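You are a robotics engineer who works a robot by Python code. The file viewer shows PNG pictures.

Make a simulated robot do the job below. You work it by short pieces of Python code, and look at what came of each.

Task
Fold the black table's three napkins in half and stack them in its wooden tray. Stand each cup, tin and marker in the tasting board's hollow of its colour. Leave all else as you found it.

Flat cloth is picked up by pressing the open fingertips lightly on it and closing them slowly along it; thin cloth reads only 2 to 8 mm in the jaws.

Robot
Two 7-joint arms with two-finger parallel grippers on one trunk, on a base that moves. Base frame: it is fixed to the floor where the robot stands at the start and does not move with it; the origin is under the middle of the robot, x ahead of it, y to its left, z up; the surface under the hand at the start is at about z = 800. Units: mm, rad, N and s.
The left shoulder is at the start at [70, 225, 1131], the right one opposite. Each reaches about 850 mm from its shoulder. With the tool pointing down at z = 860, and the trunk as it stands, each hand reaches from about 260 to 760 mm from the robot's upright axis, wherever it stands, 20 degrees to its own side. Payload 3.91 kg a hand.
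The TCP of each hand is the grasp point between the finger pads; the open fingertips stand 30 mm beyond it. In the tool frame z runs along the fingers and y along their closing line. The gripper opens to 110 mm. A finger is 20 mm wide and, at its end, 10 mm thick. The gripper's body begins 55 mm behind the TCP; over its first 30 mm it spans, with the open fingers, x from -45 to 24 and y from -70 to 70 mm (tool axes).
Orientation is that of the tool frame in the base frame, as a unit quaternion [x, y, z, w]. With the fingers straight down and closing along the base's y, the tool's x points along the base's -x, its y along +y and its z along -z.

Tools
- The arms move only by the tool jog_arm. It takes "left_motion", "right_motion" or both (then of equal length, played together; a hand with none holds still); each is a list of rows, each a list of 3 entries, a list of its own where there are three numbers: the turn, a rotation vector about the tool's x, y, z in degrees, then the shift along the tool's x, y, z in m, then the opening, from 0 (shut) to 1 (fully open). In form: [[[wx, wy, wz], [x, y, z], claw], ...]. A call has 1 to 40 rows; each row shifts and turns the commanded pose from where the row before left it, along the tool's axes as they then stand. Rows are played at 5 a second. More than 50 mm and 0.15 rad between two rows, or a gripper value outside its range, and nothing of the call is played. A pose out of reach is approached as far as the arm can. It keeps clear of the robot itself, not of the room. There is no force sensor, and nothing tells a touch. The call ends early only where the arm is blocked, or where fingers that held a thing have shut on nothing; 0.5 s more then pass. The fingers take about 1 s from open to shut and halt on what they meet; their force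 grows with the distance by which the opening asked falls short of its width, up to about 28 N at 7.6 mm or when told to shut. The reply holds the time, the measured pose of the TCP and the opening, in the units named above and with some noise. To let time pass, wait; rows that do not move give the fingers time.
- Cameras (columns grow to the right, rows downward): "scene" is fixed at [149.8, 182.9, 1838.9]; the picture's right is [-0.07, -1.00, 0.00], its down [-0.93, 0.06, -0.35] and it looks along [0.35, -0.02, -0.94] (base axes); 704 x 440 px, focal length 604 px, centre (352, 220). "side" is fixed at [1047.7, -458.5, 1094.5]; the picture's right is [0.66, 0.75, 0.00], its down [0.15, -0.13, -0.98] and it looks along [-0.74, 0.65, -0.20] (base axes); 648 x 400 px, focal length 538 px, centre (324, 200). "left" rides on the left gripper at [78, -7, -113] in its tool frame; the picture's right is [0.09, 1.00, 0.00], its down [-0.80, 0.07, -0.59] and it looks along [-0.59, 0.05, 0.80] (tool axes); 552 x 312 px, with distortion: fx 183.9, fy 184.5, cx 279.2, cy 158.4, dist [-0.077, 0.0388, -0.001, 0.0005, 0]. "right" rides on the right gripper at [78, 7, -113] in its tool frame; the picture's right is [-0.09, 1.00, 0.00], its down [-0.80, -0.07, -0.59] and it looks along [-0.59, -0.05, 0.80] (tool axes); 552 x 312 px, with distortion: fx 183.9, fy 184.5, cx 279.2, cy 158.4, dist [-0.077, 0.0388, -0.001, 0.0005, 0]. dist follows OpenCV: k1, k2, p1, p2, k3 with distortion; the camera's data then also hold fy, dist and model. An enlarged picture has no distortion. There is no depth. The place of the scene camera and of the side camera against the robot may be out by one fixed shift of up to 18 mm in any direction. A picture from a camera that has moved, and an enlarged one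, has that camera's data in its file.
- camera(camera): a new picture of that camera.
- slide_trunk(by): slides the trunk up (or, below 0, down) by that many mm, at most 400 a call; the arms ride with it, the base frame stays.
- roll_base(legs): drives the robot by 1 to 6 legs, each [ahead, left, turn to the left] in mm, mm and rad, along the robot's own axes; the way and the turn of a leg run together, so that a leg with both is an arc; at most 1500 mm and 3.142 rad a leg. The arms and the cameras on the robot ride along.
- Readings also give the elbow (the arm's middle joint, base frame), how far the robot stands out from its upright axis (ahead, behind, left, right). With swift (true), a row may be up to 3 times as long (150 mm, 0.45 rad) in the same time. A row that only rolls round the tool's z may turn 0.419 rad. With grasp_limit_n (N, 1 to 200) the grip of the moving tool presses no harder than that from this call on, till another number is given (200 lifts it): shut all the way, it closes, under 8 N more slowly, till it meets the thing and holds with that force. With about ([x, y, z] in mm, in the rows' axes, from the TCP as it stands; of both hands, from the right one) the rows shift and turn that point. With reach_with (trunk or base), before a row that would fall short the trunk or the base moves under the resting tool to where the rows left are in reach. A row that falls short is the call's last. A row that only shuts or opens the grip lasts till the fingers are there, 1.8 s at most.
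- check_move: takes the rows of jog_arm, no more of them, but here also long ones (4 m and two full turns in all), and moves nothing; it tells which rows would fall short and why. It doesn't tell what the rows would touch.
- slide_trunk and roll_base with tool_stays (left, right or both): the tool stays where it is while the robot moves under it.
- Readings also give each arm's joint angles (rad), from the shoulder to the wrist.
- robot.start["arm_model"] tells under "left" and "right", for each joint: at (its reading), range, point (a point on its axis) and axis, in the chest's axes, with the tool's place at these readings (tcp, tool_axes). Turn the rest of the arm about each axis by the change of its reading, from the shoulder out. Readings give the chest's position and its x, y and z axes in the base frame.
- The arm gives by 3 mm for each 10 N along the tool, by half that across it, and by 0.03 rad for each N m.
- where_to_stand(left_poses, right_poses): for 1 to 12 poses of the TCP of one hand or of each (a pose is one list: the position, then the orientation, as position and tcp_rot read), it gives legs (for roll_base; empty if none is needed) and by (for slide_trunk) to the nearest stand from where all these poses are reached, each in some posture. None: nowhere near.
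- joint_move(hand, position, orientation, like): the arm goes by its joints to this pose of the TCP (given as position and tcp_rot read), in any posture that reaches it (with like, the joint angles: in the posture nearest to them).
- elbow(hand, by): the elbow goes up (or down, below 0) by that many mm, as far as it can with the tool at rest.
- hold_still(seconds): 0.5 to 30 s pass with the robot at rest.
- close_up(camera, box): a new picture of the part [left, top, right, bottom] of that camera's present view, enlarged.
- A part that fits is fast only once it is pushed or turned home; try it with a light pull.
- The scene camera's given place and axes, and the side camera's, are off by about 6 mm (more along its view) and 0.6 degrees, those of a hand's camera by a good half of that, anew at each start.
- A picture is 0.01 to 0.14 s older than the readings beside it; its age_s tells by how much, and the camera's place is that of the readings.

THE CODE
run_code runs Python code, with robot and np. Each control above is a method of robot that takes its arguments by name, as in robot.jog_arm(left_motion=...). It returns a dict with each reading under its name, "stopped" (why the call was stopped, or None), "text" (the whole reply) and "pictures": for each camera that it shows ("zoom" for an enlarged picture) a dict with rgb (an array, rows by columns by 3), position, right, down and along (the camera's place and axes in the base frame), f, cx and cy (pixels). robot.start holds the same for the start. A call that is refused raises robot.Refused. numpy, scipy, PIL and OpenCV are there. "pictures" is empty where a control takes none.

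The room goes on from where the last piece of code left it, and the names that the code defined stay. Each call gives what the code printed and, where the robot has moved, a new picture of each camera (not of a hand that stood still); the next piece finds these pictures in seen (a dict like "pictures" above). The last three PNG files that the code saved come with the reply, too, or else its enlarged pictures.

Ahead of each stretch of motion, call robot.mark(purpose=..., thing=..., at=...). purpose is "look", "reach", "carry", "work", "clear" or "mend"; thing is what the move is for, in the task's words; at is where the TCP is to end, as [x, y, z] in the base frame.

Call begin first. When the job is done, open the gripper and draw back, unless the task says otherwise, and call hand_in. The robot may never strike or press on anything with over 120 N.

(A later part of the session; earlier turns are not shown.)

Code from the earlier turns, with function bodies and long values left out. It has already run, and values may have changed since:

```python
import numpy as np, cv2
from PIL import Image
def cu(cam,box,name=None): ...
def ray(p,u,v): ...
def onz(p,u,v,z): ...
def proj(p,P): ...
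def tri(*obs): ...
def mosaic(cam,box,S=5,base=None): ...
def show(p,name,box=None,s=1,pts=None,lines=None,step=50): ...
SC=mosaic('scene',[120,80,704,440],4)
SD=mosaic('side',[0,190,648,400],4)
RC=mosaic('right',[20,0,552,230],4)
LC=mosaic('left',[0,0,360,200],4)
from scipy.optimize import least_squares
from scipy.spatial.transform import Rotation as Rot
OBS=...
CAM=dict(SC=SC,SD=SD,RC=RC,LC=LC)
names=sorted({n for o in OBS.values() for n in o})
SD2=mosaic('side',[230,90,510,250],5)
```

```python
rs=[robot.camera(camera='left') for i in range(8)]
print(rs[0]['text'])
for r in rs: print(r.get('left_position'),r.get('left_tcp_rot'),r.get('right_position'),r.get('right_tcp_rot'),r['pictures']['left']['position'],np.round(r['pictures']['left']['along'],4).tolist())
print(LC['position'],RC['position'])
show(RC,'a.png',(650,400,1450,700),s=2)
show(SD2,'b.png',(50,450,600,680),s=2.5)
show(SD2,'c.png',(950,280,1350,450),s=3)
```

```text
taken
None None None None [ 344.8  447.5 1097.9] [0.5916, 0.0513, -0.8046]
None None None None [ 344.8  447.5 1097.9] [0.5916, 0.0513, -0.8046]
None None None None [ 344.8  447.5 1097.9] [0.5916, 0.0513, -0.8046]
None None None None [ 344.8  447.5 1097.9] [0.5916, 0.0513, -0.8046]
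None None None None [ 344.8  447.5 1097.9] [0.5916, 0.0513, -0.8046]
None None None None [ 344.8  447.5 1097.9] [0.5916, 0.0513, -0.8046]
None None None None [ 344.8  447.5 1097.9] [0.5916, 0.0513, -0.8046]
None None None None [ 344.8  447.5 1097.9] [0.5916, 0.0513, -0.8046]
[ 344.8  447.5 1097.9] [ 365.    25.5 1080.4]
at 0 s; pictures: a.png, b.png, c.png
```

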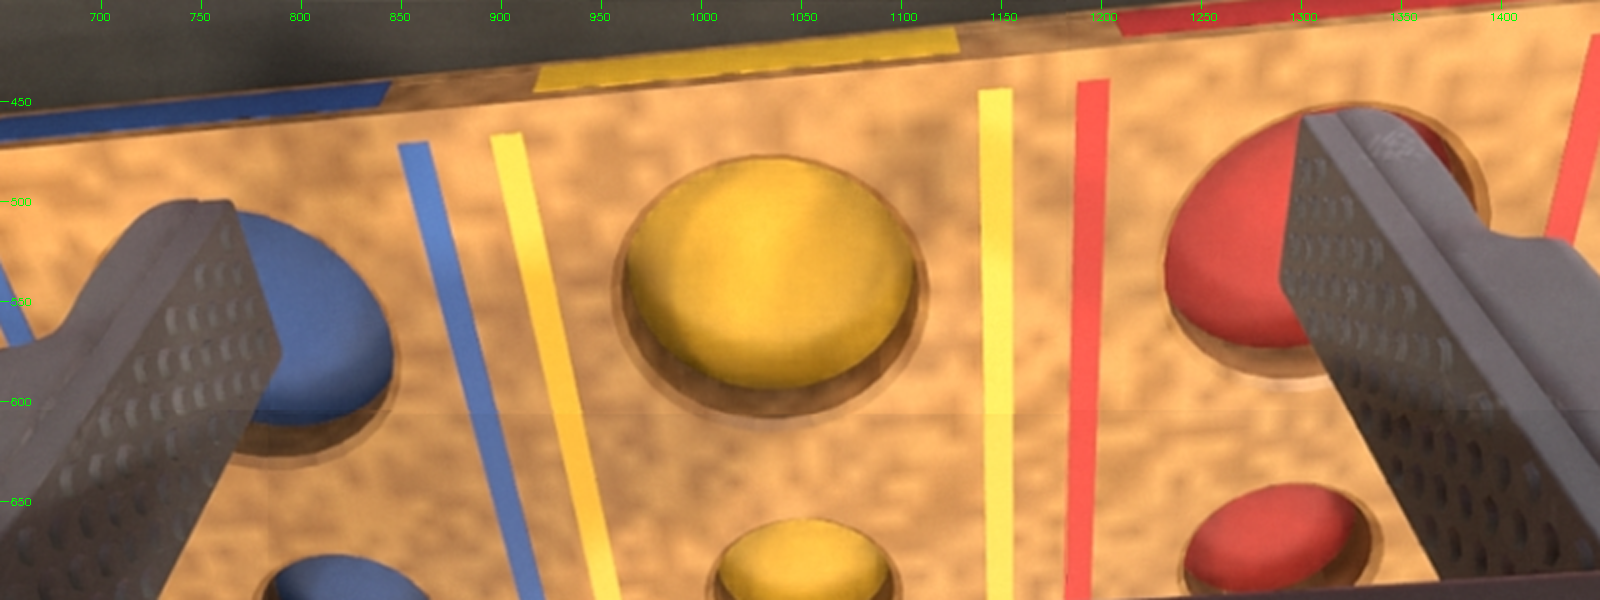

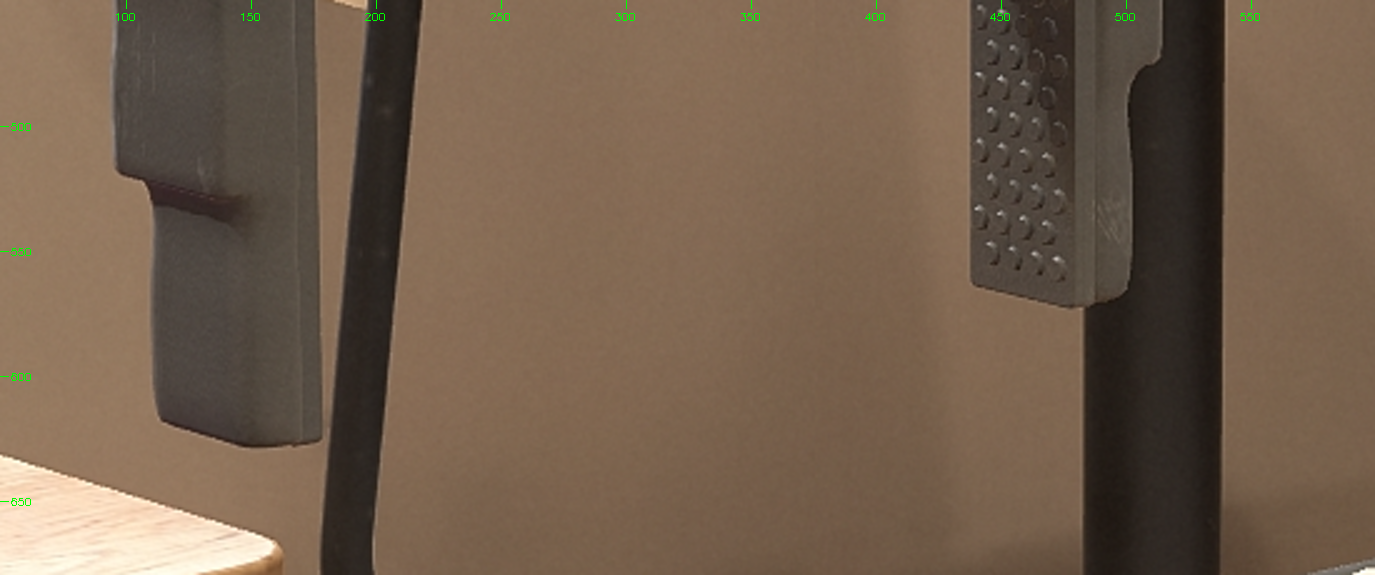

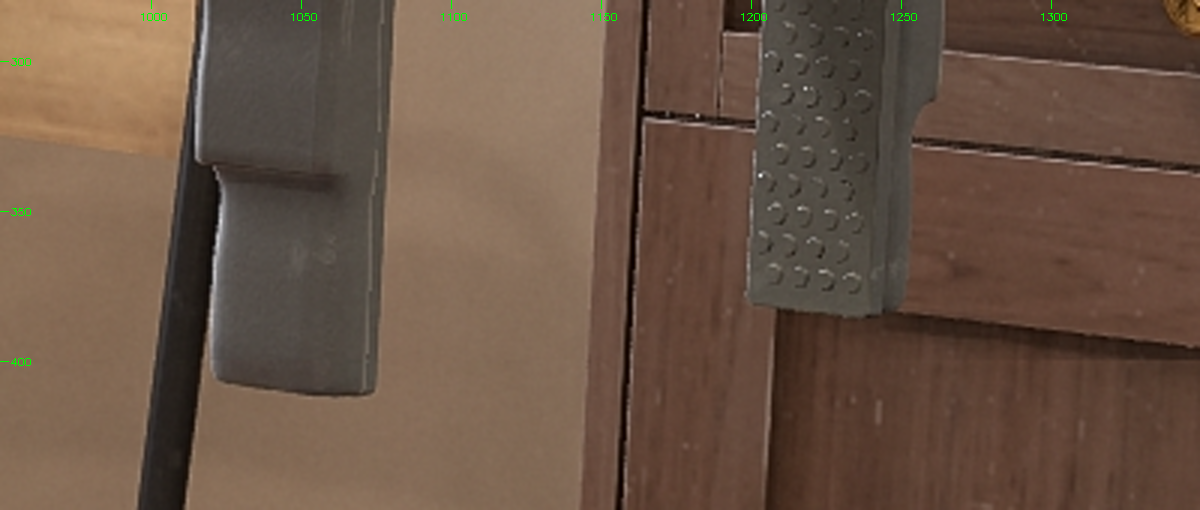

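```python
def adj(p,dp,dr):
    R=Rot.from_rotvec(dr).as_matrix(); q=dict(p)
    q['position']=np.array(p['position'])+dp
    for k in('right','down','along'): q[k]=R@np.array(p[k])
    return q
TL=np.array([423.2,454.4,984.9]);TR=np.array([443.0,18.5,967.7])
Rd=np.diag([-1.,1,-1])
FING=[('LC','L',(1,-1),(850.5,483)),('LC','L',(-1,-1),(862,562)),('LC','L',(1,1),(1378,526)),('LC','L',(-1,1),(1353,600)),
('RC','R',(1,-1),(765.5,500)),('RC','R',(-1,-1),(790.5,578)),('RC','R',(1,1),(1300,457)),('RC','R',(-1,1),(1288.5,540)),
('SD2','R',(1,1),(437.5,564)),('SD2','R',(-1,1),(480,572)),('SD2','R',(-1,-1),(178,625.5)),
('SD2','L',(1,1),(1199,380)),('SD2','L',(-1,1),(1239,385)),('SD2','L',(-1,-1),(1074.5,410))]
OBS['SC'].update(crFR=(709,809),crFL=(145,864)); OBS['LC'].update(crFL=(1262,383))
names=[n for n in sorted({n for o in OBS.values() for n in o}) if sum(n in o for o in OBS.values())>1]
X0=np.array([tri(*[(CAM[c],*OBS[c][n]) for c in OBS if n in OBS[c]])[0] for n in names])
cn=['SC','SD','RC','LC']
top=[i for i,n in enumerate(names) if n[:2] not in('pk','pu','cr') and n!='bNLb']
def unpack(x):
    sh=x[0:3]; C={}
    for i,c in enumerate(cn):
        v=x[3+6*i:9+6*i]; C[c]=(v[:3]+(sh if i<2 else 0),v[3:])
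    return sh,C,x[27:30],x[30:33],x[33],x[34:37],x[37:].reshape(-1,3)
def res(x,verbose=False):
    sh,C,dl,dr,zb,fg,X=unpack(x); r=[]
    r+=list(sh/10)
    for i,c in enumerate(cn):
        v=x[3+6*i:9+6*i]; r+=list(v[:3]/(4 if i<2 else 2.2)); r+=list(v[3:]/np.radians(.4 if i<2 else .25))
    r+=list(dl/.7)+list(dr/.7)+list((fg-[10,55,30])/[1,.4,.5])
    P={c:adj(CAM[c],*C[c]) for c in cn}; P['SD2']=adj(SD2,*C['SD'])
    for c in cn:
        for n,uv in OBS[c].items():
            if n in names:
                e=proj(P[c],X[names.index(n)])[0]-uv; r+=list(e/1.0)
                if verbose and np.abs(e).max()>1.5: print(c,n,e)
    for c,h,(a,b),uv in FING:
        Q=(TL+dl if h=='L' else TR+dr)+Rd@(fg*[a,b,1]); e=proj(P[c],Q)[0]-uv; r+=list(e/2)
        if verbose: print(c,h,a,b,e)
    r+=list((X[top,2]-zb)/.2)
    return np.array(r)
x0=np.concatenate([np.zeros(33),[812,10,55,30],X0.ravel()])
s=least_squares(res,x0,loss='soft_l1',x_scale='jac')
res(s.x,True); sh,C,dl,dr,zb,fg,X=unpack(s.x)
print(sh,dl,dr,zb,fg); 
for c in cn: print(c,C[c][0],np.degrees(C[c][1]))
cov=np.linalg.inv(s.jac.T@s.jac); sd=np.sqrt(np.diag(cov))
for n,x,e in zip(names,X,sd[37:].reshape(-1,3)): print(n,x,e)
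```

```text
LC y2f [1.68 0.11]
LC rsFR [-3.08 -0.25]
LC ysNR [-2.01 -0.03]
LC L 1 -1 [ 0.3  -0.03]
LC L -1 -1 [-0.34  1.12]
LC L 1 1 [ 0.12 -0.71]
LC L -1 1 [ 0.23 -0.15]
RC R 1 -1 [ 0.04 -0.57]
RC R -1 -1 [ 0.73 -1.6 ]
RC R 1 1 [-0.54  1.2 ]
RC R -1 1 [-0.13  0.99]
SD2 R 1 1 [ 0.67 -1.23]
SD2 R -1 1 [-0.95  0.47]
SD2 R -1 -1 [0.48 0.27]
SD2 L 1 1 [-0.35  0.05]
SD2 L -1 1 [-0.43 -0.13]
SD2 L -1 -1 [0.   0.31]
[9.93 2.17 8.77] [ 0.21 -0.04 -0.01] [-0.42 -0.09  0.11] 818.853821258727 [ 9.66 55.89 29.95]
SC [11.06  3.73  6.86] [-0.04  0.22  0.1 ]
SD [ 9.97  1.   12.63] [0.18 0.   0.16]
RC [ 3.04  1.2  -0.07] [-0.22 -0.03  0.12]
LC [-0.59  0.16 -1.54] [ 0.07  0.19 -0.01]
b1f [675.81 -49.91 818.79] [1.17 1.05 0.84]
b1n [478.83 -52.86 818.84] [0.95 0.93 0.83]
b2f [ 677.34 -142.11  818.78] [1.3  1.17 0.85]
b2n [ 479.89 -145.12  818.83] [1.08 1.17 0.83]
bFL [678.8  184.33 818.8 ] [1.01 0.92 0.84]
bNL [469.22 181.68 818.77] [0.73 0.71 0.83]
bNLb [469.15 181.31 800.75] [0.76 0.71 0.94]
bsFL [661.56 -75.14 818.88] [1.19 1.08 0.84]
bsFR [ 662.   -117.17  818.86] [1.25 1.13 0.84]
bsNR [ 646.22 -117.68  818.78] [1.23 1.12 0.84]
crFL [430.85 512.95 803.4 ] [ 3.35  2.79 11.31]
crFR [438.34 264.43 808.52] [0.73 0.71 0.99]
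pkFL [441.6  206.52 801.59] [0.74 0.71 0.94]
puFL [440.67 -89.84 804.9 ] [1.76 2.24 5.38]
r1f [672.4  170.12 818.88] [1.01 0.9  0.83]
r1n [475.66 167.57 818.93] [0.74 0.7  0.82]
r2f [673.88  77.93 818.96] [1.06 0.92 0.84]
r2n [476.98  75.33 818.81] [0.8  0.75 0.83]
rsFL [658.2  145.11 818.9 ] [1.   0.88 0.84]
rsFR [658.97 103.34 818.83] [1.02 0.99 0.83]
rsNL [642.54 145.14 818.8 ] [0.97 0.82 0.83]
rsNR [643.44 103.21 818.85] [0.99 0.86 0.83]
y1f [674.1   59.69 819.  ] [1.08 0.98 0.84]
y1n [477.22  57.3  818.89] [0.81 0.78 0.83]
y2f [675.58 -32.18 818.97] [1.15 1.04 0.85]
y2n [478.22 -34.87 818.9 ] [0.93 0.9  0.83]
ysFL [659.73  35.23 818.8 ] [1.07 0.94 0.84]
ysFR [660.42  -6.81 818.84] [1.11 1.02 0.84]
ysNL [644.05  34.91 818.88] [1.04 0.94 0.83]
ysNR [644.91  -7.05 818.82] [1.08 1.   0.84]
at 0 s; pictures: none, as the robot has not moved
```

```python
CORR={'scene':C['SC'],'side':C['SD']}
SCc=adj(SC,*C['SC']);SDc=adj(SD,*C['SD']);RCc=adj(RC,*C['RC']);LCc=adj(LC,*C['LC'])
# hand camera corrections in the tool frame
HC={'right':(Rd@(C['RC'][0]-dr),Rd@C['RC'][1]),'left':(Rd@(C['LC'][0]-dl),Rd@C['LC'][1])}
show(SDc,'a.png',(1700,90,2400,540),s=2)
show(SDc,'b.png',(640,190,1000,490),s=3)
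show(SCc,'c.png',(1380,740,1660,1300),s=2)
```

```text
at 0 s; pictures: a.png, b.png, c.png
```

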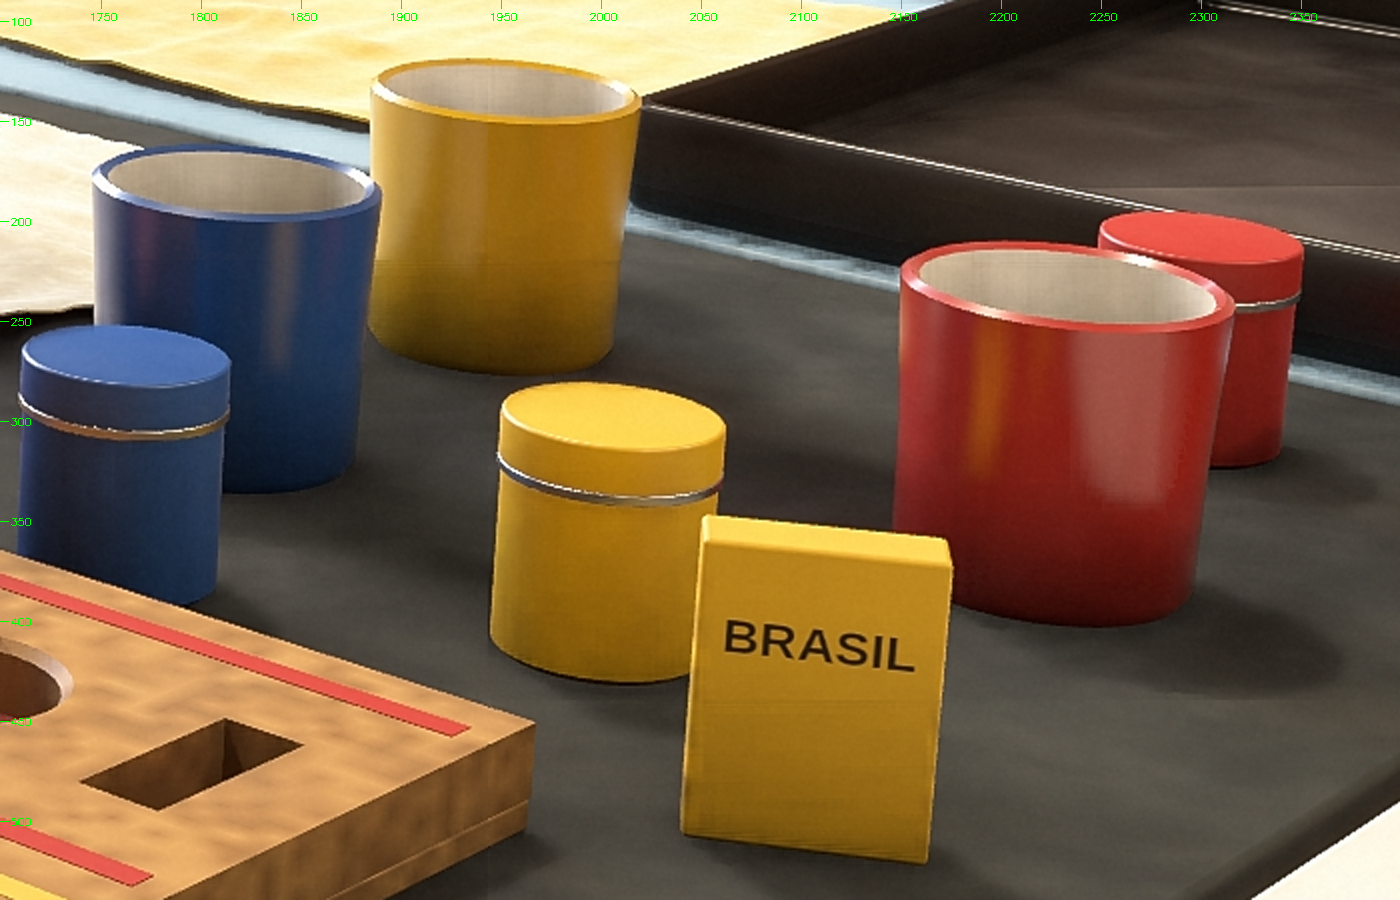

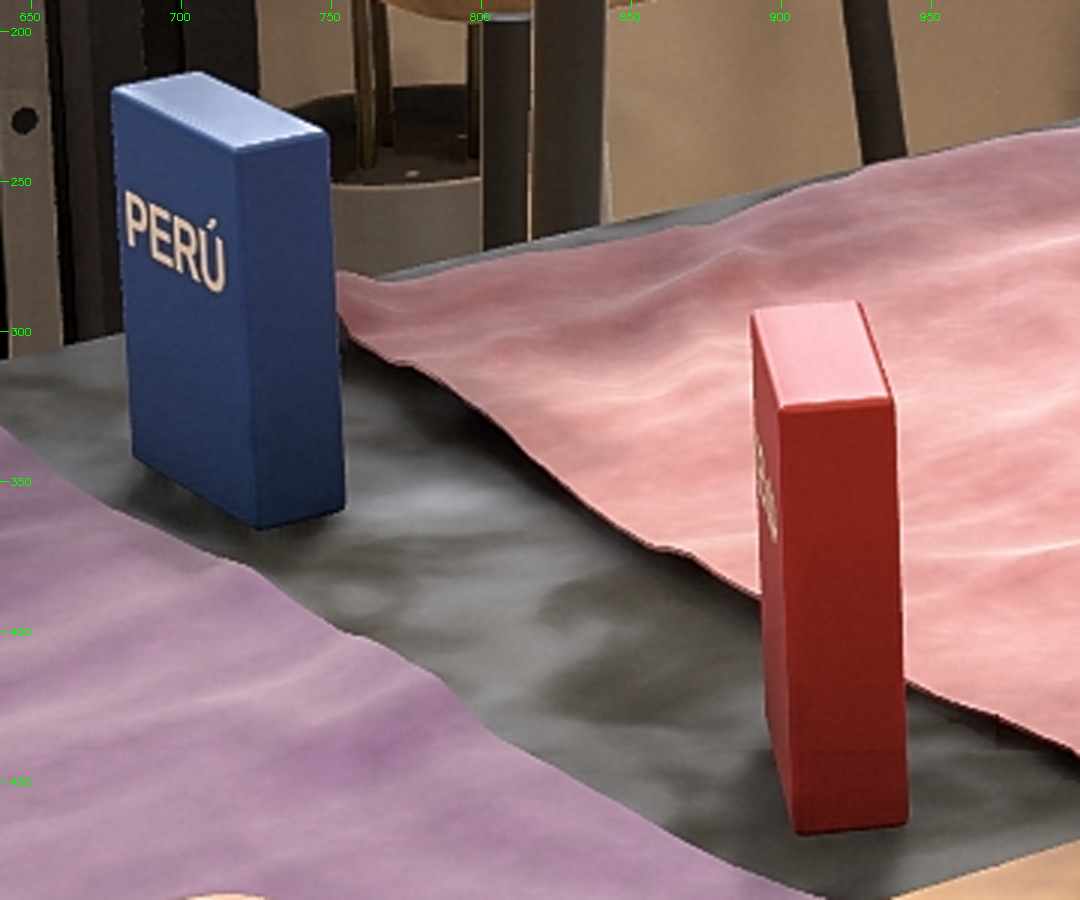

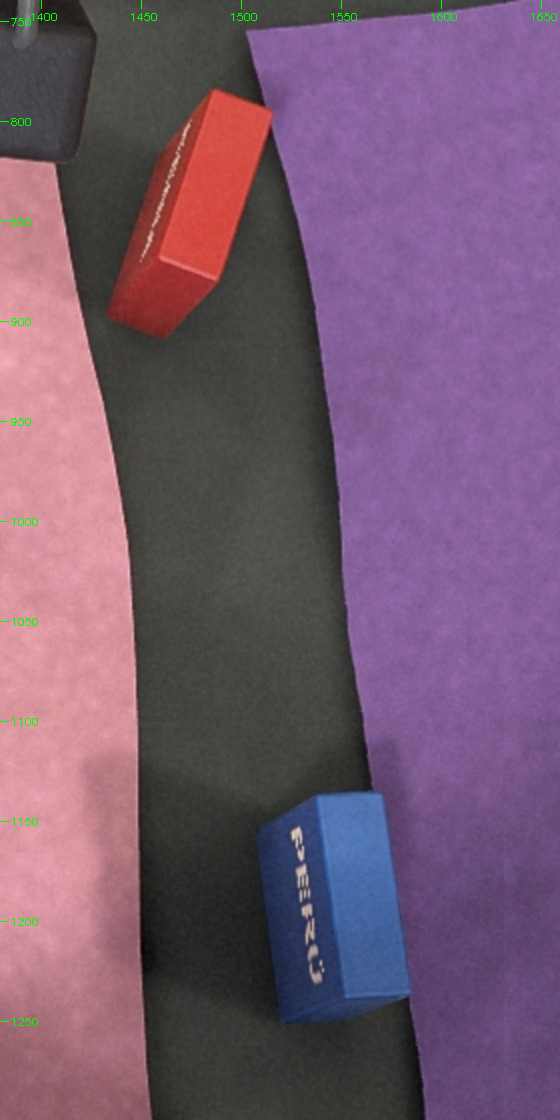

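```python
ZT=800.6; ZB=818.85
def mk(sc,sd=None,z=None):
    P=np.array([tri((SCc,*a),(SDc,*b))[0] for a,b in zip(sc,sd)]) if sd else np.array([onz(SCc,*a,z) for a in sc])
    L=((P[0]-P[3])+(P[1]-P[2]))/2; Wd=((P[0]-P[1])+(P[3]-P[2]))/2
    print(P.round(1).tolist(),'c',P.mean(0),'len',np.linalg.norm(L),'th',np.linalg.norm(Wd),'ang',np.degrees(np.arctan2(L[1],L[0])))
    return P
mb=mk([(1538,1136),(1570,1135),(1584,1237),(1551,1239)],[(749,233),(719,240),(677,219),(705,213)])
mr=mk([(1486,784),(1515,795),(1488,879),(1459,868)],[(937,322),(899,325),(890,292),(926,290)])
my=mk([(747,181),(771,168),(817,228),(794,243)],[(2172,358),(2175,367),(2050,355),(2052,347)])
print(onz(SDc,726,366,ZT),onz(SDc,754,359,ZT),onz(SDc,905,468,ZT),onz(SDc,942,465,ZT),onz(SDc,2041,506,ZT),onz(SDc,2163,521,ZT))
from scipy.ndimage import map_coordinates,gaussian_filter
def circ(c,r,n=72,a0=0,a1=2*np.pi):
    a=np.linspace(a0,a1,n); return np.array(c)+r*np.stack([np.cos(a),np.sin(a),0*a],1)
def fitext(obs,c0,r0,z=None):
    # obs: list of (cam, left,right,top,bottom) extents of the circle; None to skip
    def f(x):
        r=[]
        for p,*e in obs:
            q=proj(p,circ([x[0],x[1],z or x[2]],x[3],360))
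            m=[q[:,0].min(),q[:,0].max(),q[:,1].min(),q[:,1].max()]
            r+=[a-b for a,b in zip(m,e) if b is not None]
        return np.array(r)
    s=least_squares(f,[*c0,r0]); x=s.x.copy()
    if z: x[2]=z
    return x,np.abs(s.fun).max().round(1)
G={}
G['rcup']=fitext([(SCc,374,510,221,342),(SDc,2150,2317,209,255)],[650,380,865],30)
G['bcup']=fitext([(SCc,507,651,530,663),(SDc,1745,1890,161,200)],[500,300,865],30)
G['ycup']=fitext([(SCc,None,377,562,None),(SDc,1885,2020,119,152),(LCc,956,1114,556,685)],[500,420,865],30)
G['rtin']=fitext([(SCc,163,254,311,391),(SDc,2249,2350,195,222)],[620,470,850],20)
G['ytin']=fitext([(SCc,629,720,317,398),(SDc,1949,2062,280,315)],[620,250,850],20)
G['btin']=fitext([(SCc,723,816,483,567),(SDc,1710,1815,252,283)],[540,230,850],20)
G['rC']=fitext([(SCc,946,1089,551,681),(SDc,1421,1590,341,399)],[520,120,819],32,ZB)
G['rT']=fitext([(SCc,951,1052,409,496),(SDc,1604,1737,403,453)],[590,120,819],22,ZB)
G['yC']=fitext([(RCc,955,1114,476,612),(SDc,1200,1384,406,478)],[520,10,819],32,ZB)
G['yT']=fitext([(SCc,1187,None,392,479),(SDc,1384,1529,483,543)],[590,10,819],22,ZB)
G['bC']=fitext([(SDc,931,1137,487,574)],[520,-100,819],32,ZB)
G['bT']=fitext([(SDc,1113,1274,579,654)],[590,-100,819],22,ZB)
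for k,v in G.items(): print(k,v)
for nm,p,box in(('a.png',SCc,(100,120,1600,800)),('b.png',SDc,(850,90,2400,760))):
    show(p,nm,box,lines=[proj(p,circ(v[0][:3],v[0][3])) for v in G.values()])
```

```text
[[269.0, -67.4, 854.3], [268.6, -80.5, 853.8], [228.9, -79.9, 853.8], [228.8, -66.9, 853.9]] c [248.82 -73.68 853.95] len 39.9542863783099 th 13.054309633220745 ang -0.7887531421549198
[[415.3, -68.1, 854.0], [409.6, -80.0, 854.0], [374.5, -63.1, 854.2], [380.2, -51.4, 853.9]] c [394.9  -65.65 854.02] len 38.91339743584466 th 13.10543780268328 ang -25.57729077743816
[[725.3, 233.1, 854.3], [731.5, 222.0, 855.2], [697.8, 201.7, 855.4], [691.8, 212.9, 853.9]] c [711.6  217.42 854.7 ] len 39.23050471253208 th 12.766068306256257 ang 31.076469395554984
[270.58 -81.64 800.6 ] [270.39 -68.98 800.6 ] [411.55 -81.71 800.6 ] [417.92 -70.06 800.6 ] [699.05 200.35 800.6 ] [733.09 220.63 800.6 ]
rcup (array([678.28, 372.96, 862.22,  30.83]), np.float64(1.2))
bcup (array([521.97, 312.93, 862.12,  30.85]), np.float64(1.5))
ycup (array([514.17, 430.7 , 861.77,  30.9 ]), np.float64(1.3))
rtin (array([657.32, 481.75, 847.24,  20.41]), np.float64(1.1))
ytin (array([640.18, 269.83, 847.22,  20.65]), np.float64(1.2))
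btin (array([555.57, 230.12, 847.21,  20.47]), np.float64(1.5))
rC (array([516.26, 122.23, 818.85,  31.98]), np.float64(2.5))
rT (array([596.4 , 123.36, 818.85,  23.11]), np.float64(3.3))
yC (array([517.79,  11.8 , 818.85,  32.26]), np.float64(1.8))
yT (array([597.87,  13.31, 818.85,  23.2 ]), np.float64(3.4))
bC (array([519.75, -98.42, 818.85,  32.64]), np.float64(0.4))
bT (array([600.05, -97.4 , 818.85,  23.49]), np.float64(0.4))
at 0 s; pictures: a.png, b.png
```

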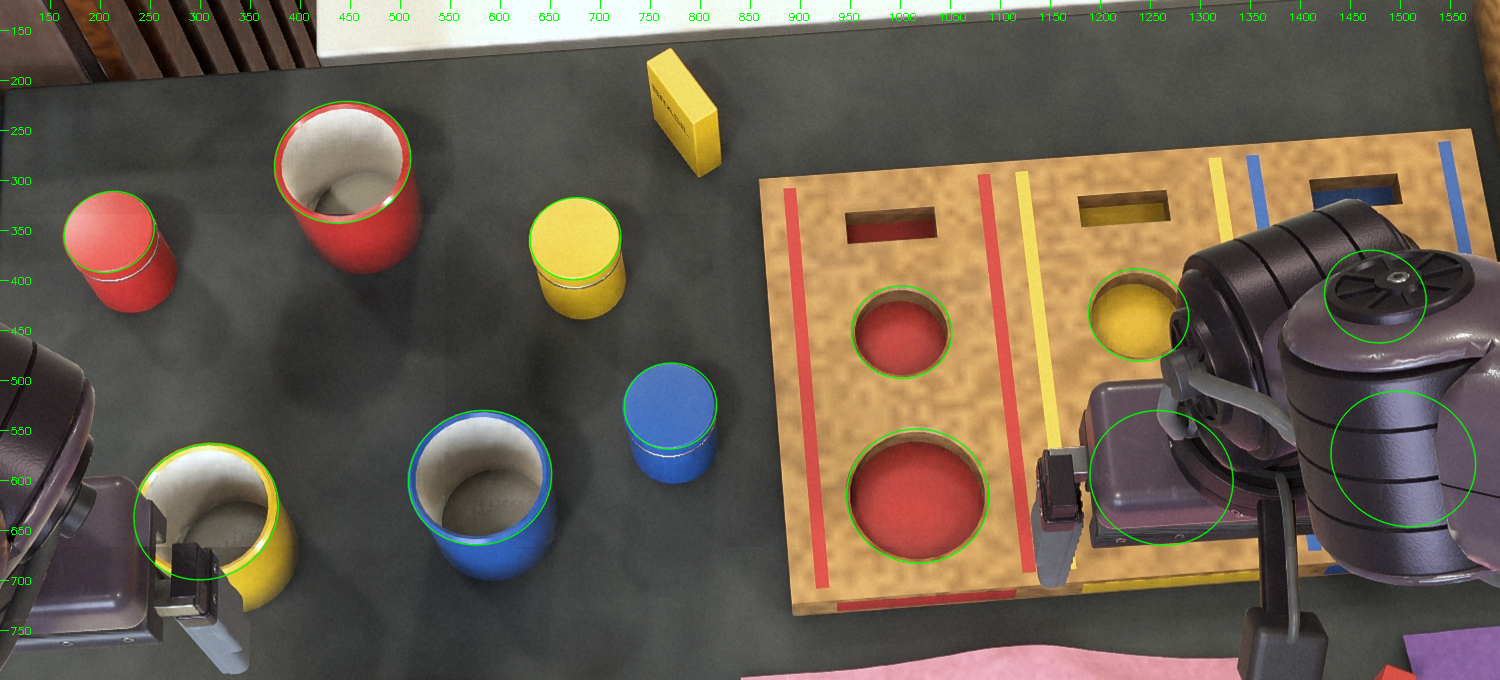

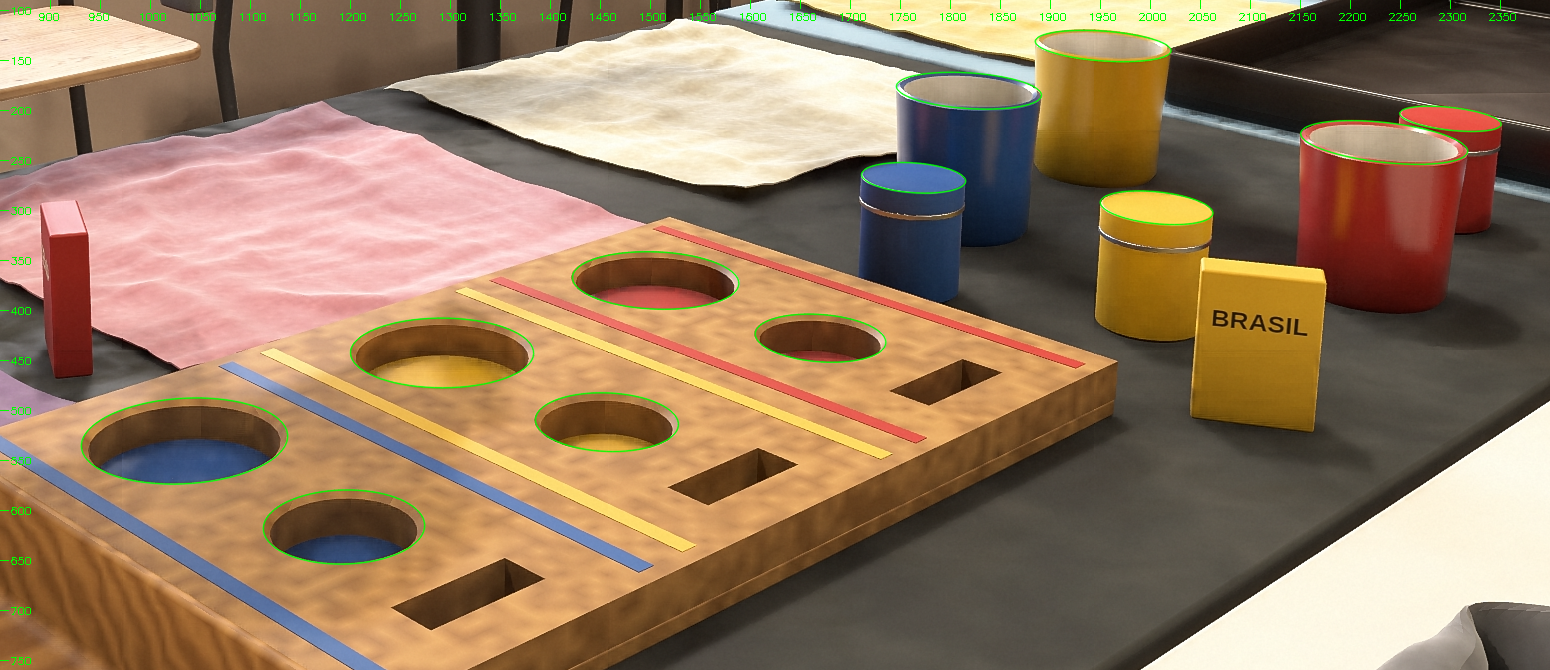

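```python
for n,pts in dict(cream=[(145,864),(709,809),(746,1413),(131,1439)],pink=[(840,797),(1400,775),(1461,1366),(853,1397)],purple=[(1503,755),(2060,720),(2194,1296),(1597,1345)]).items():
    print(n,[onz(SCc,*p,ZT+3).round(0).tolist() for p in pts])
print('table',[onz(SCc,*p,ZT).round(0).tolist() for p in [(105,208),(1580,105),(2283,1328),(1100,1433)]])
show(SDc,'a.png',(0,300,1400,840))
RC2=adj(mosaic('right',[0,0,300,260],4),*C['RC'])
show(RC2,'b.png')
# top-down map
def topmap(p,z,xr=(130,830),yr=(-460,600),s=1.3):
    xs=np.arange(xr[1],xr[0],-1/s); ys=np.arange(yr[1],yr[0],-1/s)
    Xg,Yg=np.meshgrid(xs,ys,indexing='ij')
    P=np.stack([Xg.ravel(),Yg.ravel(),np.full(Xg.size,z)],1)
    q=proj(p,P).reshape(*Xg.shape,2).astype(np.float32)
    q[(((P-p['position'])@p['along'])<=1).reshape(Xg.shape)]=-5
    im=cv2.remap(p['rgb'],q[...,0],q[...,1],cv2.INTER_LINEAR)
    for x in range(int(np.ceil(xr[0]/50))*50,xr[1],50):
        v=int((xr[1]-x)*s); cv2.putText(im,str(x),(2,v+4),0,.4,(0,255,0),1)
        for y in range(int(np.ceil(yr[0]/50))*50,yr[1],50):
            cv2.drawMarker(im,(int((yr[1]-y)*s),v),(0,255,0),cv2.MARKER_CROSS,5,1)
    for y in range(int(np.ceil(yr[0]/50))*50,yr[1],50): cv2.putText(im,str(y),(int((yr[1]-y)*s)-12,12),0,.4,(0,255,0),1)
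    return im
Image.fromarray(topmap(SCc,ZT+2)).save('c.png')
```

```text
cream [[431.0, 513.0, 804.0], [440.0, 265.0, 804.0], [186.0, 258.0, 804.0], [192.0, 507.0, 804.0]]
pink [[441.0, 206.0, 804.0], [435.0, -43.0, 804.0], [185.0, -35.0, 804.0], [189.0, 214.0, 804.0]]
purple [[441.0, -90.0, 804.0], [441.0, -343.0, 804.0], [193.0, -341.0, 804.0], [190.0, -91.0, 804.0]]
table [[761.0, 549.0, 801.0], [772.0, -179.0, 801.0], [178.0, -376.0, 801.0], [169.0, 115.0, 801.0]]
at 0 s; pictures: a.png, b.png, c.png
```

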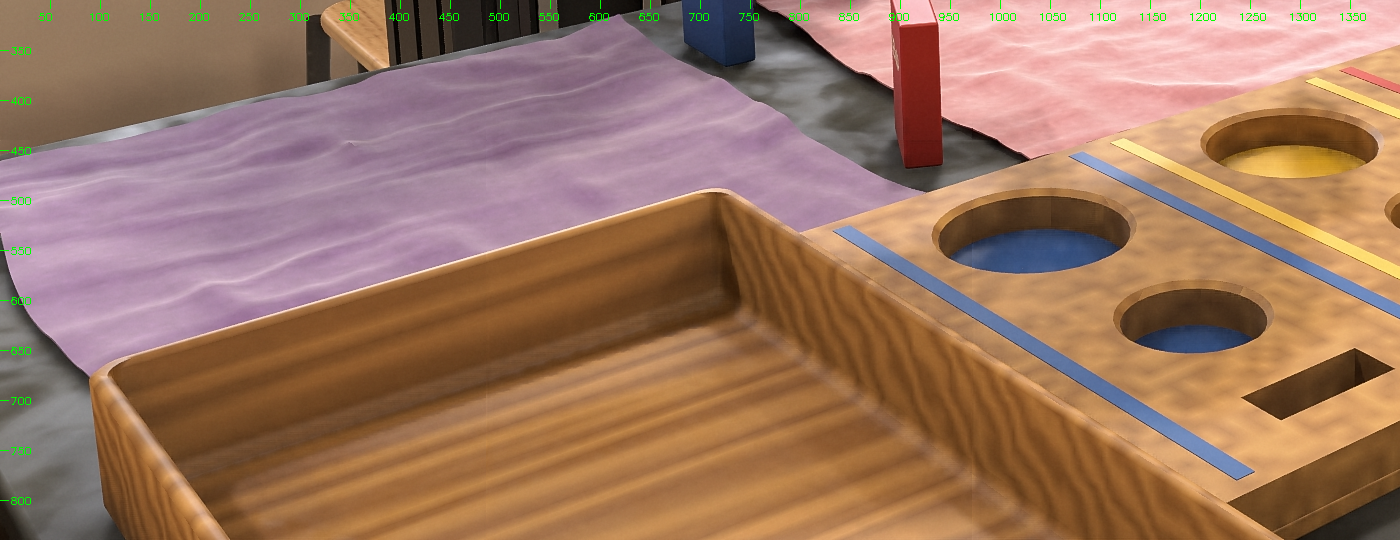

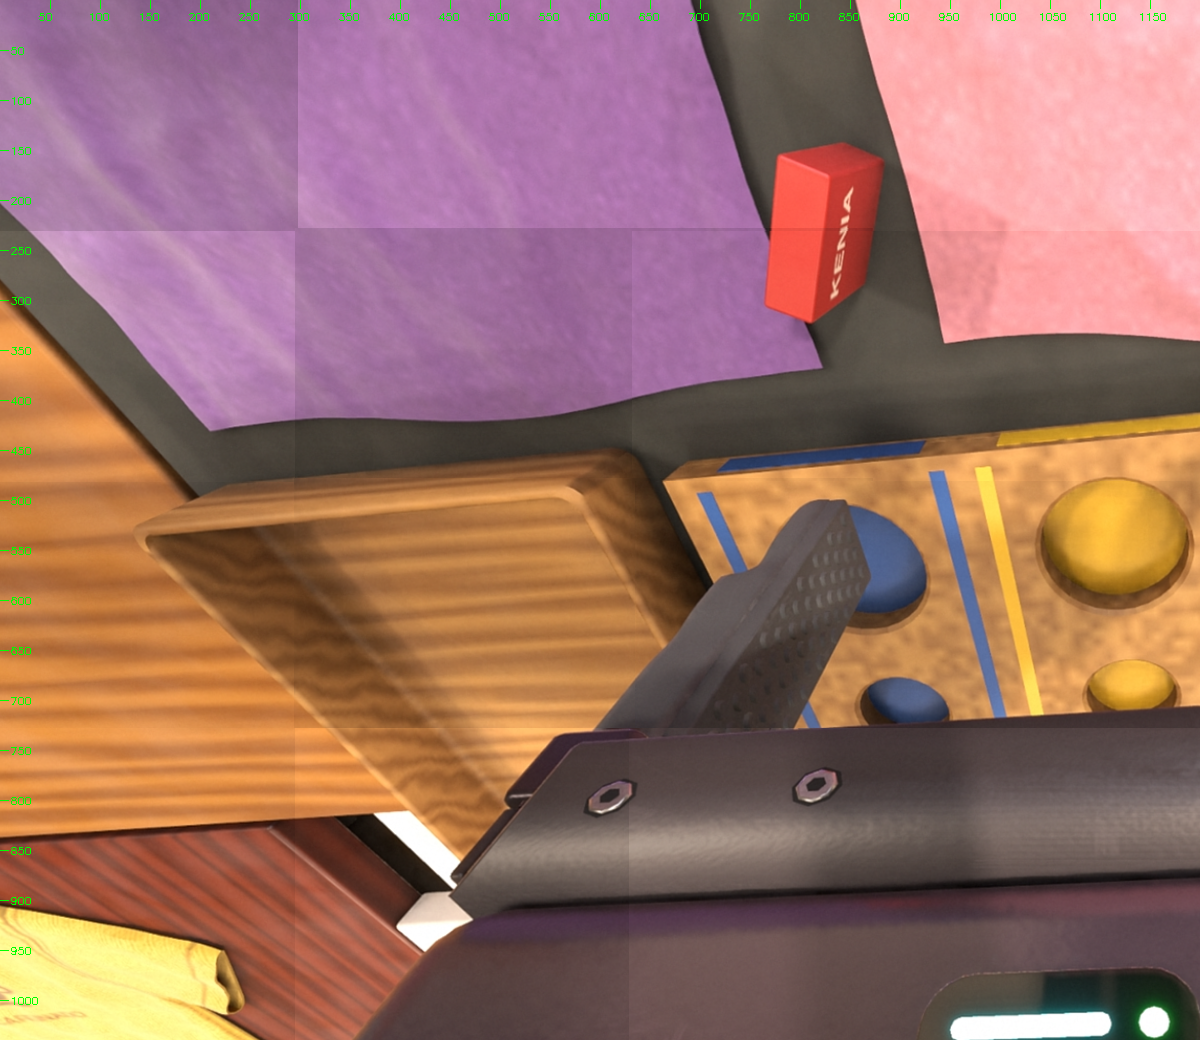

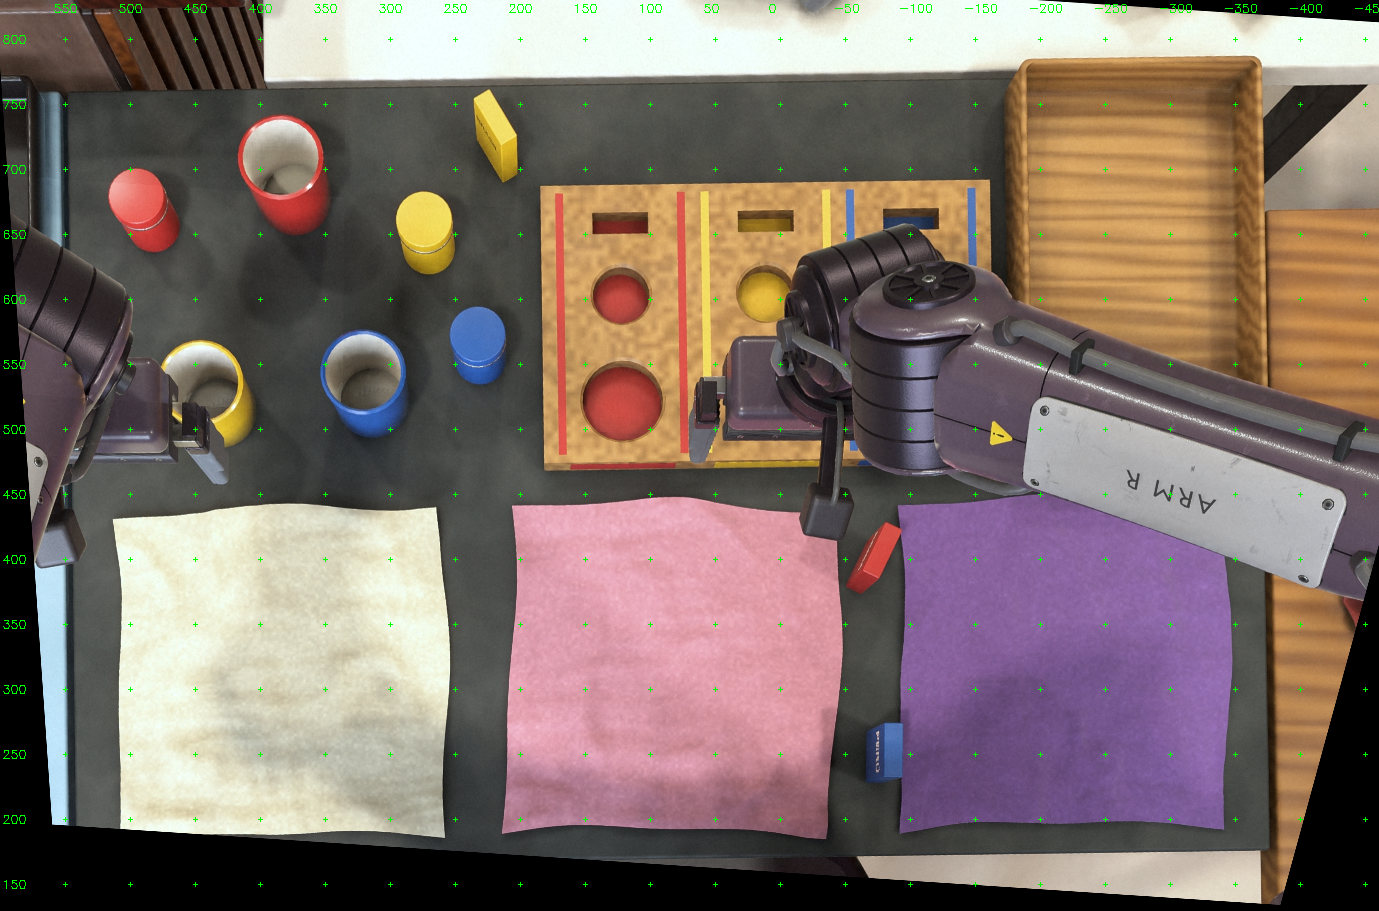

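```python
print(tri((SDc,722,492),(RC2,575,490)),tri((SDc,100,668),(RC2,142,535)))
for z in (842,846):
  print(z,[onz(SCc,*p,z).round(0).tolist() for p in [(1590,80),(1957,55),(1603,90),(1942,68),(2083,524),(1665,425)]],[onz(SDc,*p,z).round(0).tolist() for p in [(722,490),(95,672),(1228,803),(400,572)]])
print('floor corner',[onz(SDc,742,612,z).round(0).tolist() for z in (804,807,810)], onz(SDc,105,805,ZT))
a=cu('scene',[300,330,704,440],'a.png')
b=cu('side',[0,60,330,330],'b.png')
Image.fromarray(cv2.resize(robot.camera(camera='scene')['pictures']['scene']['rgb'],None,fx=2,fy=2,interpolation=cv2.INTER_CUBIC)).save('c.png')
import inspect
print([m for m in dir(robot) if not m.startswith('_')])
```

```text
(array([ 467.2, -179.3,  836.9]), [0.2, 0.2]) (array([ 470.8, -353. ,  837.8]), [1.0, 1.0])
842 [[761.0, -172.0, 842.0], [763.0, -350.0, 842.0], [755.0, -177.0, 842.0], [757.0, -341.0, 842.0], [520.0, -354.0, 842.0], [580.0, -176.0, 842.0]] [[477.0, -184.0, 842.0], [480.0, -356.0, 842.0], [714.0, -178.0, 842.0], [471.0, -278.0, 842.0]]
846 [[759.0, -170.0, 846.0], [761.0, -348.0, 846.0], [753.0, -175.0, 846.0], [754.0, -339.0, 846.0], [519.0, -352.0, 846.0], [578.0, -175.0, 846.0]] [[486.0, -188.0, 846.0], [488.0, -358.0, 846.0], [720.0, -182.0, 846.0], [480.0, -281.0, 846.0]]
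floor corner [[484.0, -183.0, 804.0], [490.0, -185.0, 807.0], [496.0, -188.0, 810.0]] [ 470.26 -356.06  800.6 ]
['Refused', 'start']
at 0 s; pictures: a.png, b.png, c.png
```

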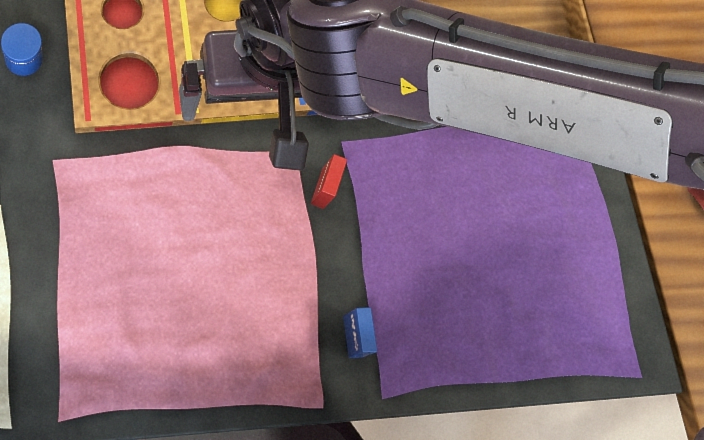

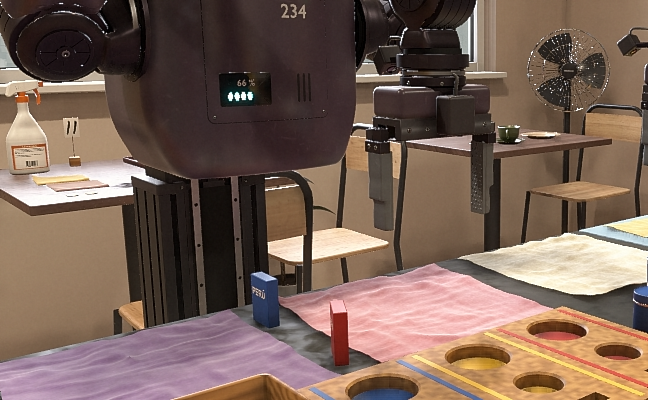

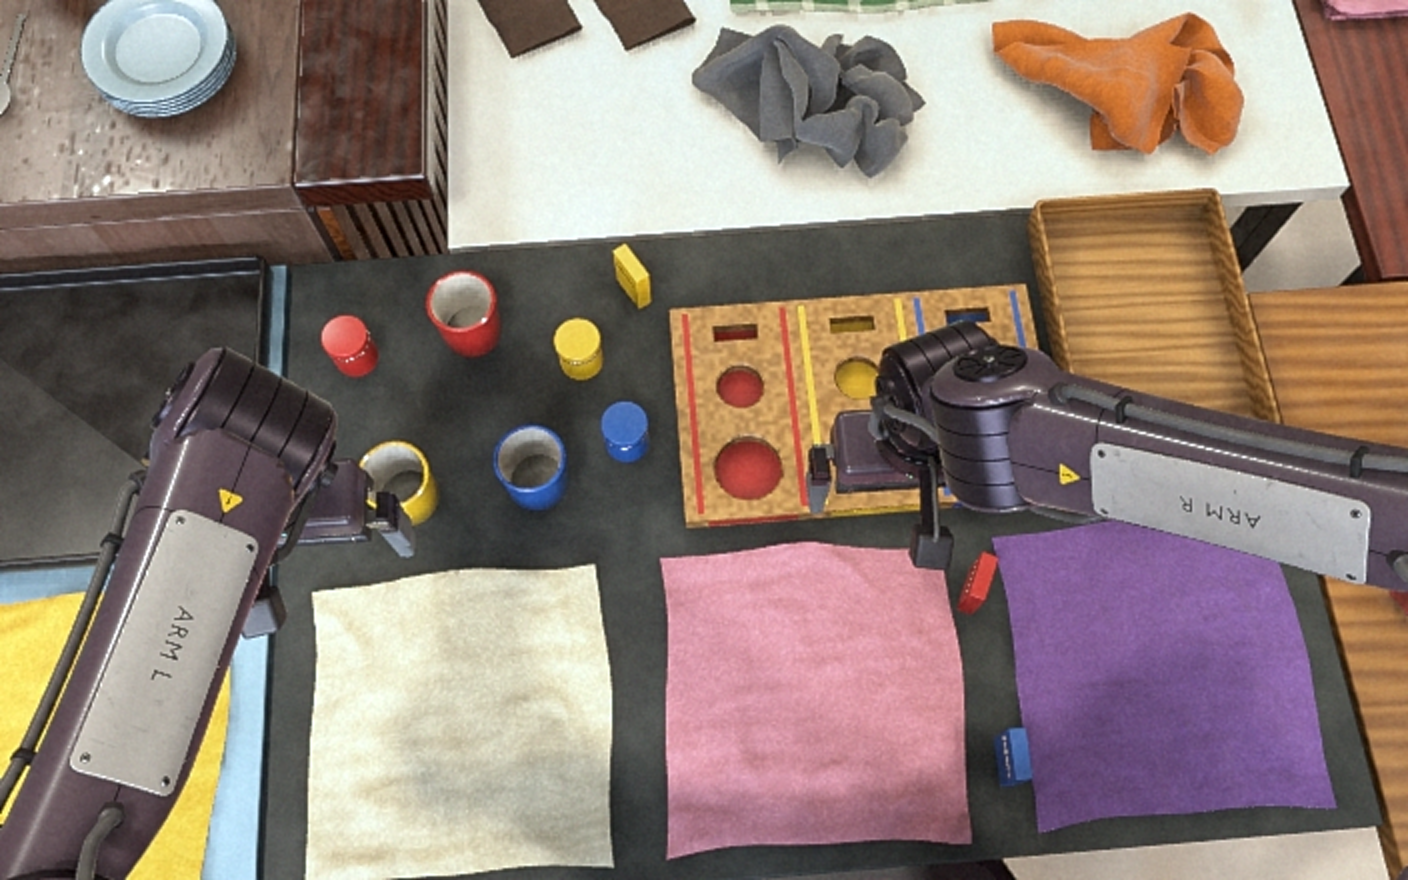

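```python
AM=robot.start['arm_model']
def rotm(ax,a):
    K=np.array([[0,-ax[2],ax[1]],[ax[2],0,-ax[0]],[-ax[1],ax[0],0]]); return np.eye(3)+np.sin(a)*K+(1-np.cos(a))*K@K
MD={h:dict(at=np.array(m['at']),lo=np.array(m['range'])[:,0],hi=np.array(m['range'])[:,1],pt=np.array(m['point']),ax=np.array(m['axis'])/np.linalg.norm(m['axis'],axis=1)[:,None],tcp=np.array(m['tcp']),R=Rot.from_matrix(np.array(m['tool_axes']).T).as_matrix()) for h,m in AM.items()}
def fk(h,q,ch):
    m=MD[h]; t,R=ch[0].copy(),ch[1].copy(); pts=[];axs=[]
    for i in range(7):
        pts.append(t+R@m['pt'][i]); axs.append(R@m['ax'][i])
        Ri=rotm(m['ax'][i],q[i]-m['at'][i]); t=t+R@(m['pt'][i]-Ri@m['pt'][i]); R=R@Ri
    return t+R@m['tcp'],R@m['R'],np.array(pts),np.array(axs)
CH0=(np.array(robot.start['chest position']),np.array(robot.start['chest axes']).T)
def chest(bx=0,by=0,yaw=0,dz=0):
    Rz=rotm([0,0,1],yaw); return (Rz@CH0[0]+[bx,by,dz],Rz@CH0[1])
def ik(h,P,R,q0,ch,it=60,mg=0.03):
    m=MD[h]; q=np.array(q0,float)
    for k in range(it):
        p,Rr,pts,axs=fk(h,q,ch)
        e=np.concatenate([(P-p)/300,Rot.from_matrix(R@Rr.T).as_rotvec()])
        if np.abs(e).max()<3e-4: break
        J=np.concatenate([np.cross(axs,p-pts).T/300,axs.T]); free=np.ones(7,bool)
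        for _ in range(3):
            Jf=J*free; dq=Jf.T@np.linalg.solve(Jf@Jf.T+2e-3*np.eye(6),e)
            bad=((q<=m['lo']+mg+1e-6)&(dq<0))|((q>=m['hi']-mg-1e-6)&(dq>0))
            if not bad.any(): break
            free&=~bad
        dq*=min(1,.3/max(np.abs(dq).max(),1e-9)); q=np.clip(q+dq,m['lo']+mg,m['hi']-mg)
    return q,np.linalg.norm(e)*300
def Rt(yaw=0,roll=0,pitch=0):
    # tool down; yaw about base z, then leaned about base x (roll>0: tips to +y) and base y (pitch>0: tips to +x), degrees
    return (Rot.from_euler('y',-pitch,degrees=True)*Rot.from_euler('x',roll,degrees=True)*Rot.from_euler('z',yaw,degrees=True)).as_matrix()@Rd
def pose(P,R): return [*map(float,P),*map(float,Rot.from_matrix(R).as_quat())]
for h in('left','right'): print(fk(h,robot.start[h+'_joint angles'],CH0)[:2])
bz=adj(b,*C['SD'])
def ony(p,u,v,y):
    o,d=ray(p,u,v); return o+d*(y-o[1])/d[1]
print('rail',ony(bz,215,250,0),'chest front bottom',ony(bz,265,165,0),ony(bz,230,178,0),'chest front',ony(bz,280,100,0))
print('base',[onz(SCc,1520,1393,z).round() for z in(150,250,350)],[onz(SCc,1555,1438,z).round() for z in(150,250,350)])
def wts(L,R):
    r=robot.where_to_stand(left_poses=L,right_poses=R); return r['text']
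for nm,y in(('purple',-217),('pink',84),('cream',383)):
    print(nm,'Lnear',wts([pose([215,y,830],Rt())],[pose([418,y,830],Rt())]))
    print(nm,'Lfar',wts([pose([418,y,830],Rt())],[pose([215,y,830],Rt())]))
print('tray Lnear',wts([pose([515,-330,950],Rt(0,-20)),pose([515,-215,840],Rt(0,-20))],[pose([715,-330,950],Rt(0,-20)),pose([715,-215,840],Rt(0,-20))]))
print('tray Lfar',wts([pose([715,-330,950],Rt(0,-20)),pose([715,-215,840],Rt(0,-20))],[pose([515,-330,950],Rt(0,-20)),pose([515,-215,840],Rt(0,-20))]))
```

```text
(array([421.14, 451.95, 987.98]), array([[-1.,  0.,  0.],
       [ 0.,  1.,  0.],
       [-0.,  0., -1.]]))
(array([440.  ,  16.43, 969.95]), array([[-1.,  0.,  0.],
       [ 0.,  1.,  0.],
       [-0.,  0., -1.]]))
rail [-65.77  -0.   810.54] chest front bottom [113.08   0.   958.06] [  3.08   0.   927.46] chest front [ 162.48    0.   1043.4 ]
base [array([ 181., -210.,  150.]), array([ 180., -186.,  250.]), array([ 179., -163.,  350.])] [array([ 152., -229.,  150.]), array([ 152., -204.,  250.]), array([ 153., -180.,  350.])]
purple Lnear legs: [[0.0, -75.0, 0.0]]
by: 100.0
purple Lfar legs: [[0.0, 0.0, -0.524]]
by: 100.0
pink Lnear legs: [[0.0, 75.0, 0.0]]
by: 100.0
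pink Lfar legs: []
by: 200.0
cream Lnear legs: [[75.0, 75.0, 0.0], [0.0, 0.0, 0.524]]
by: 0.0
cream Lfar legs: [[0.0, 225.0, 0.0]]
by: 100.0
tray Lnear legs: None
by: None
tray Lfar legs: [[150.0, 0.0, 0.0], [0.0, 0.0, -0.524]]
by: 0.0
at 0 s; pictures: scene, side
```

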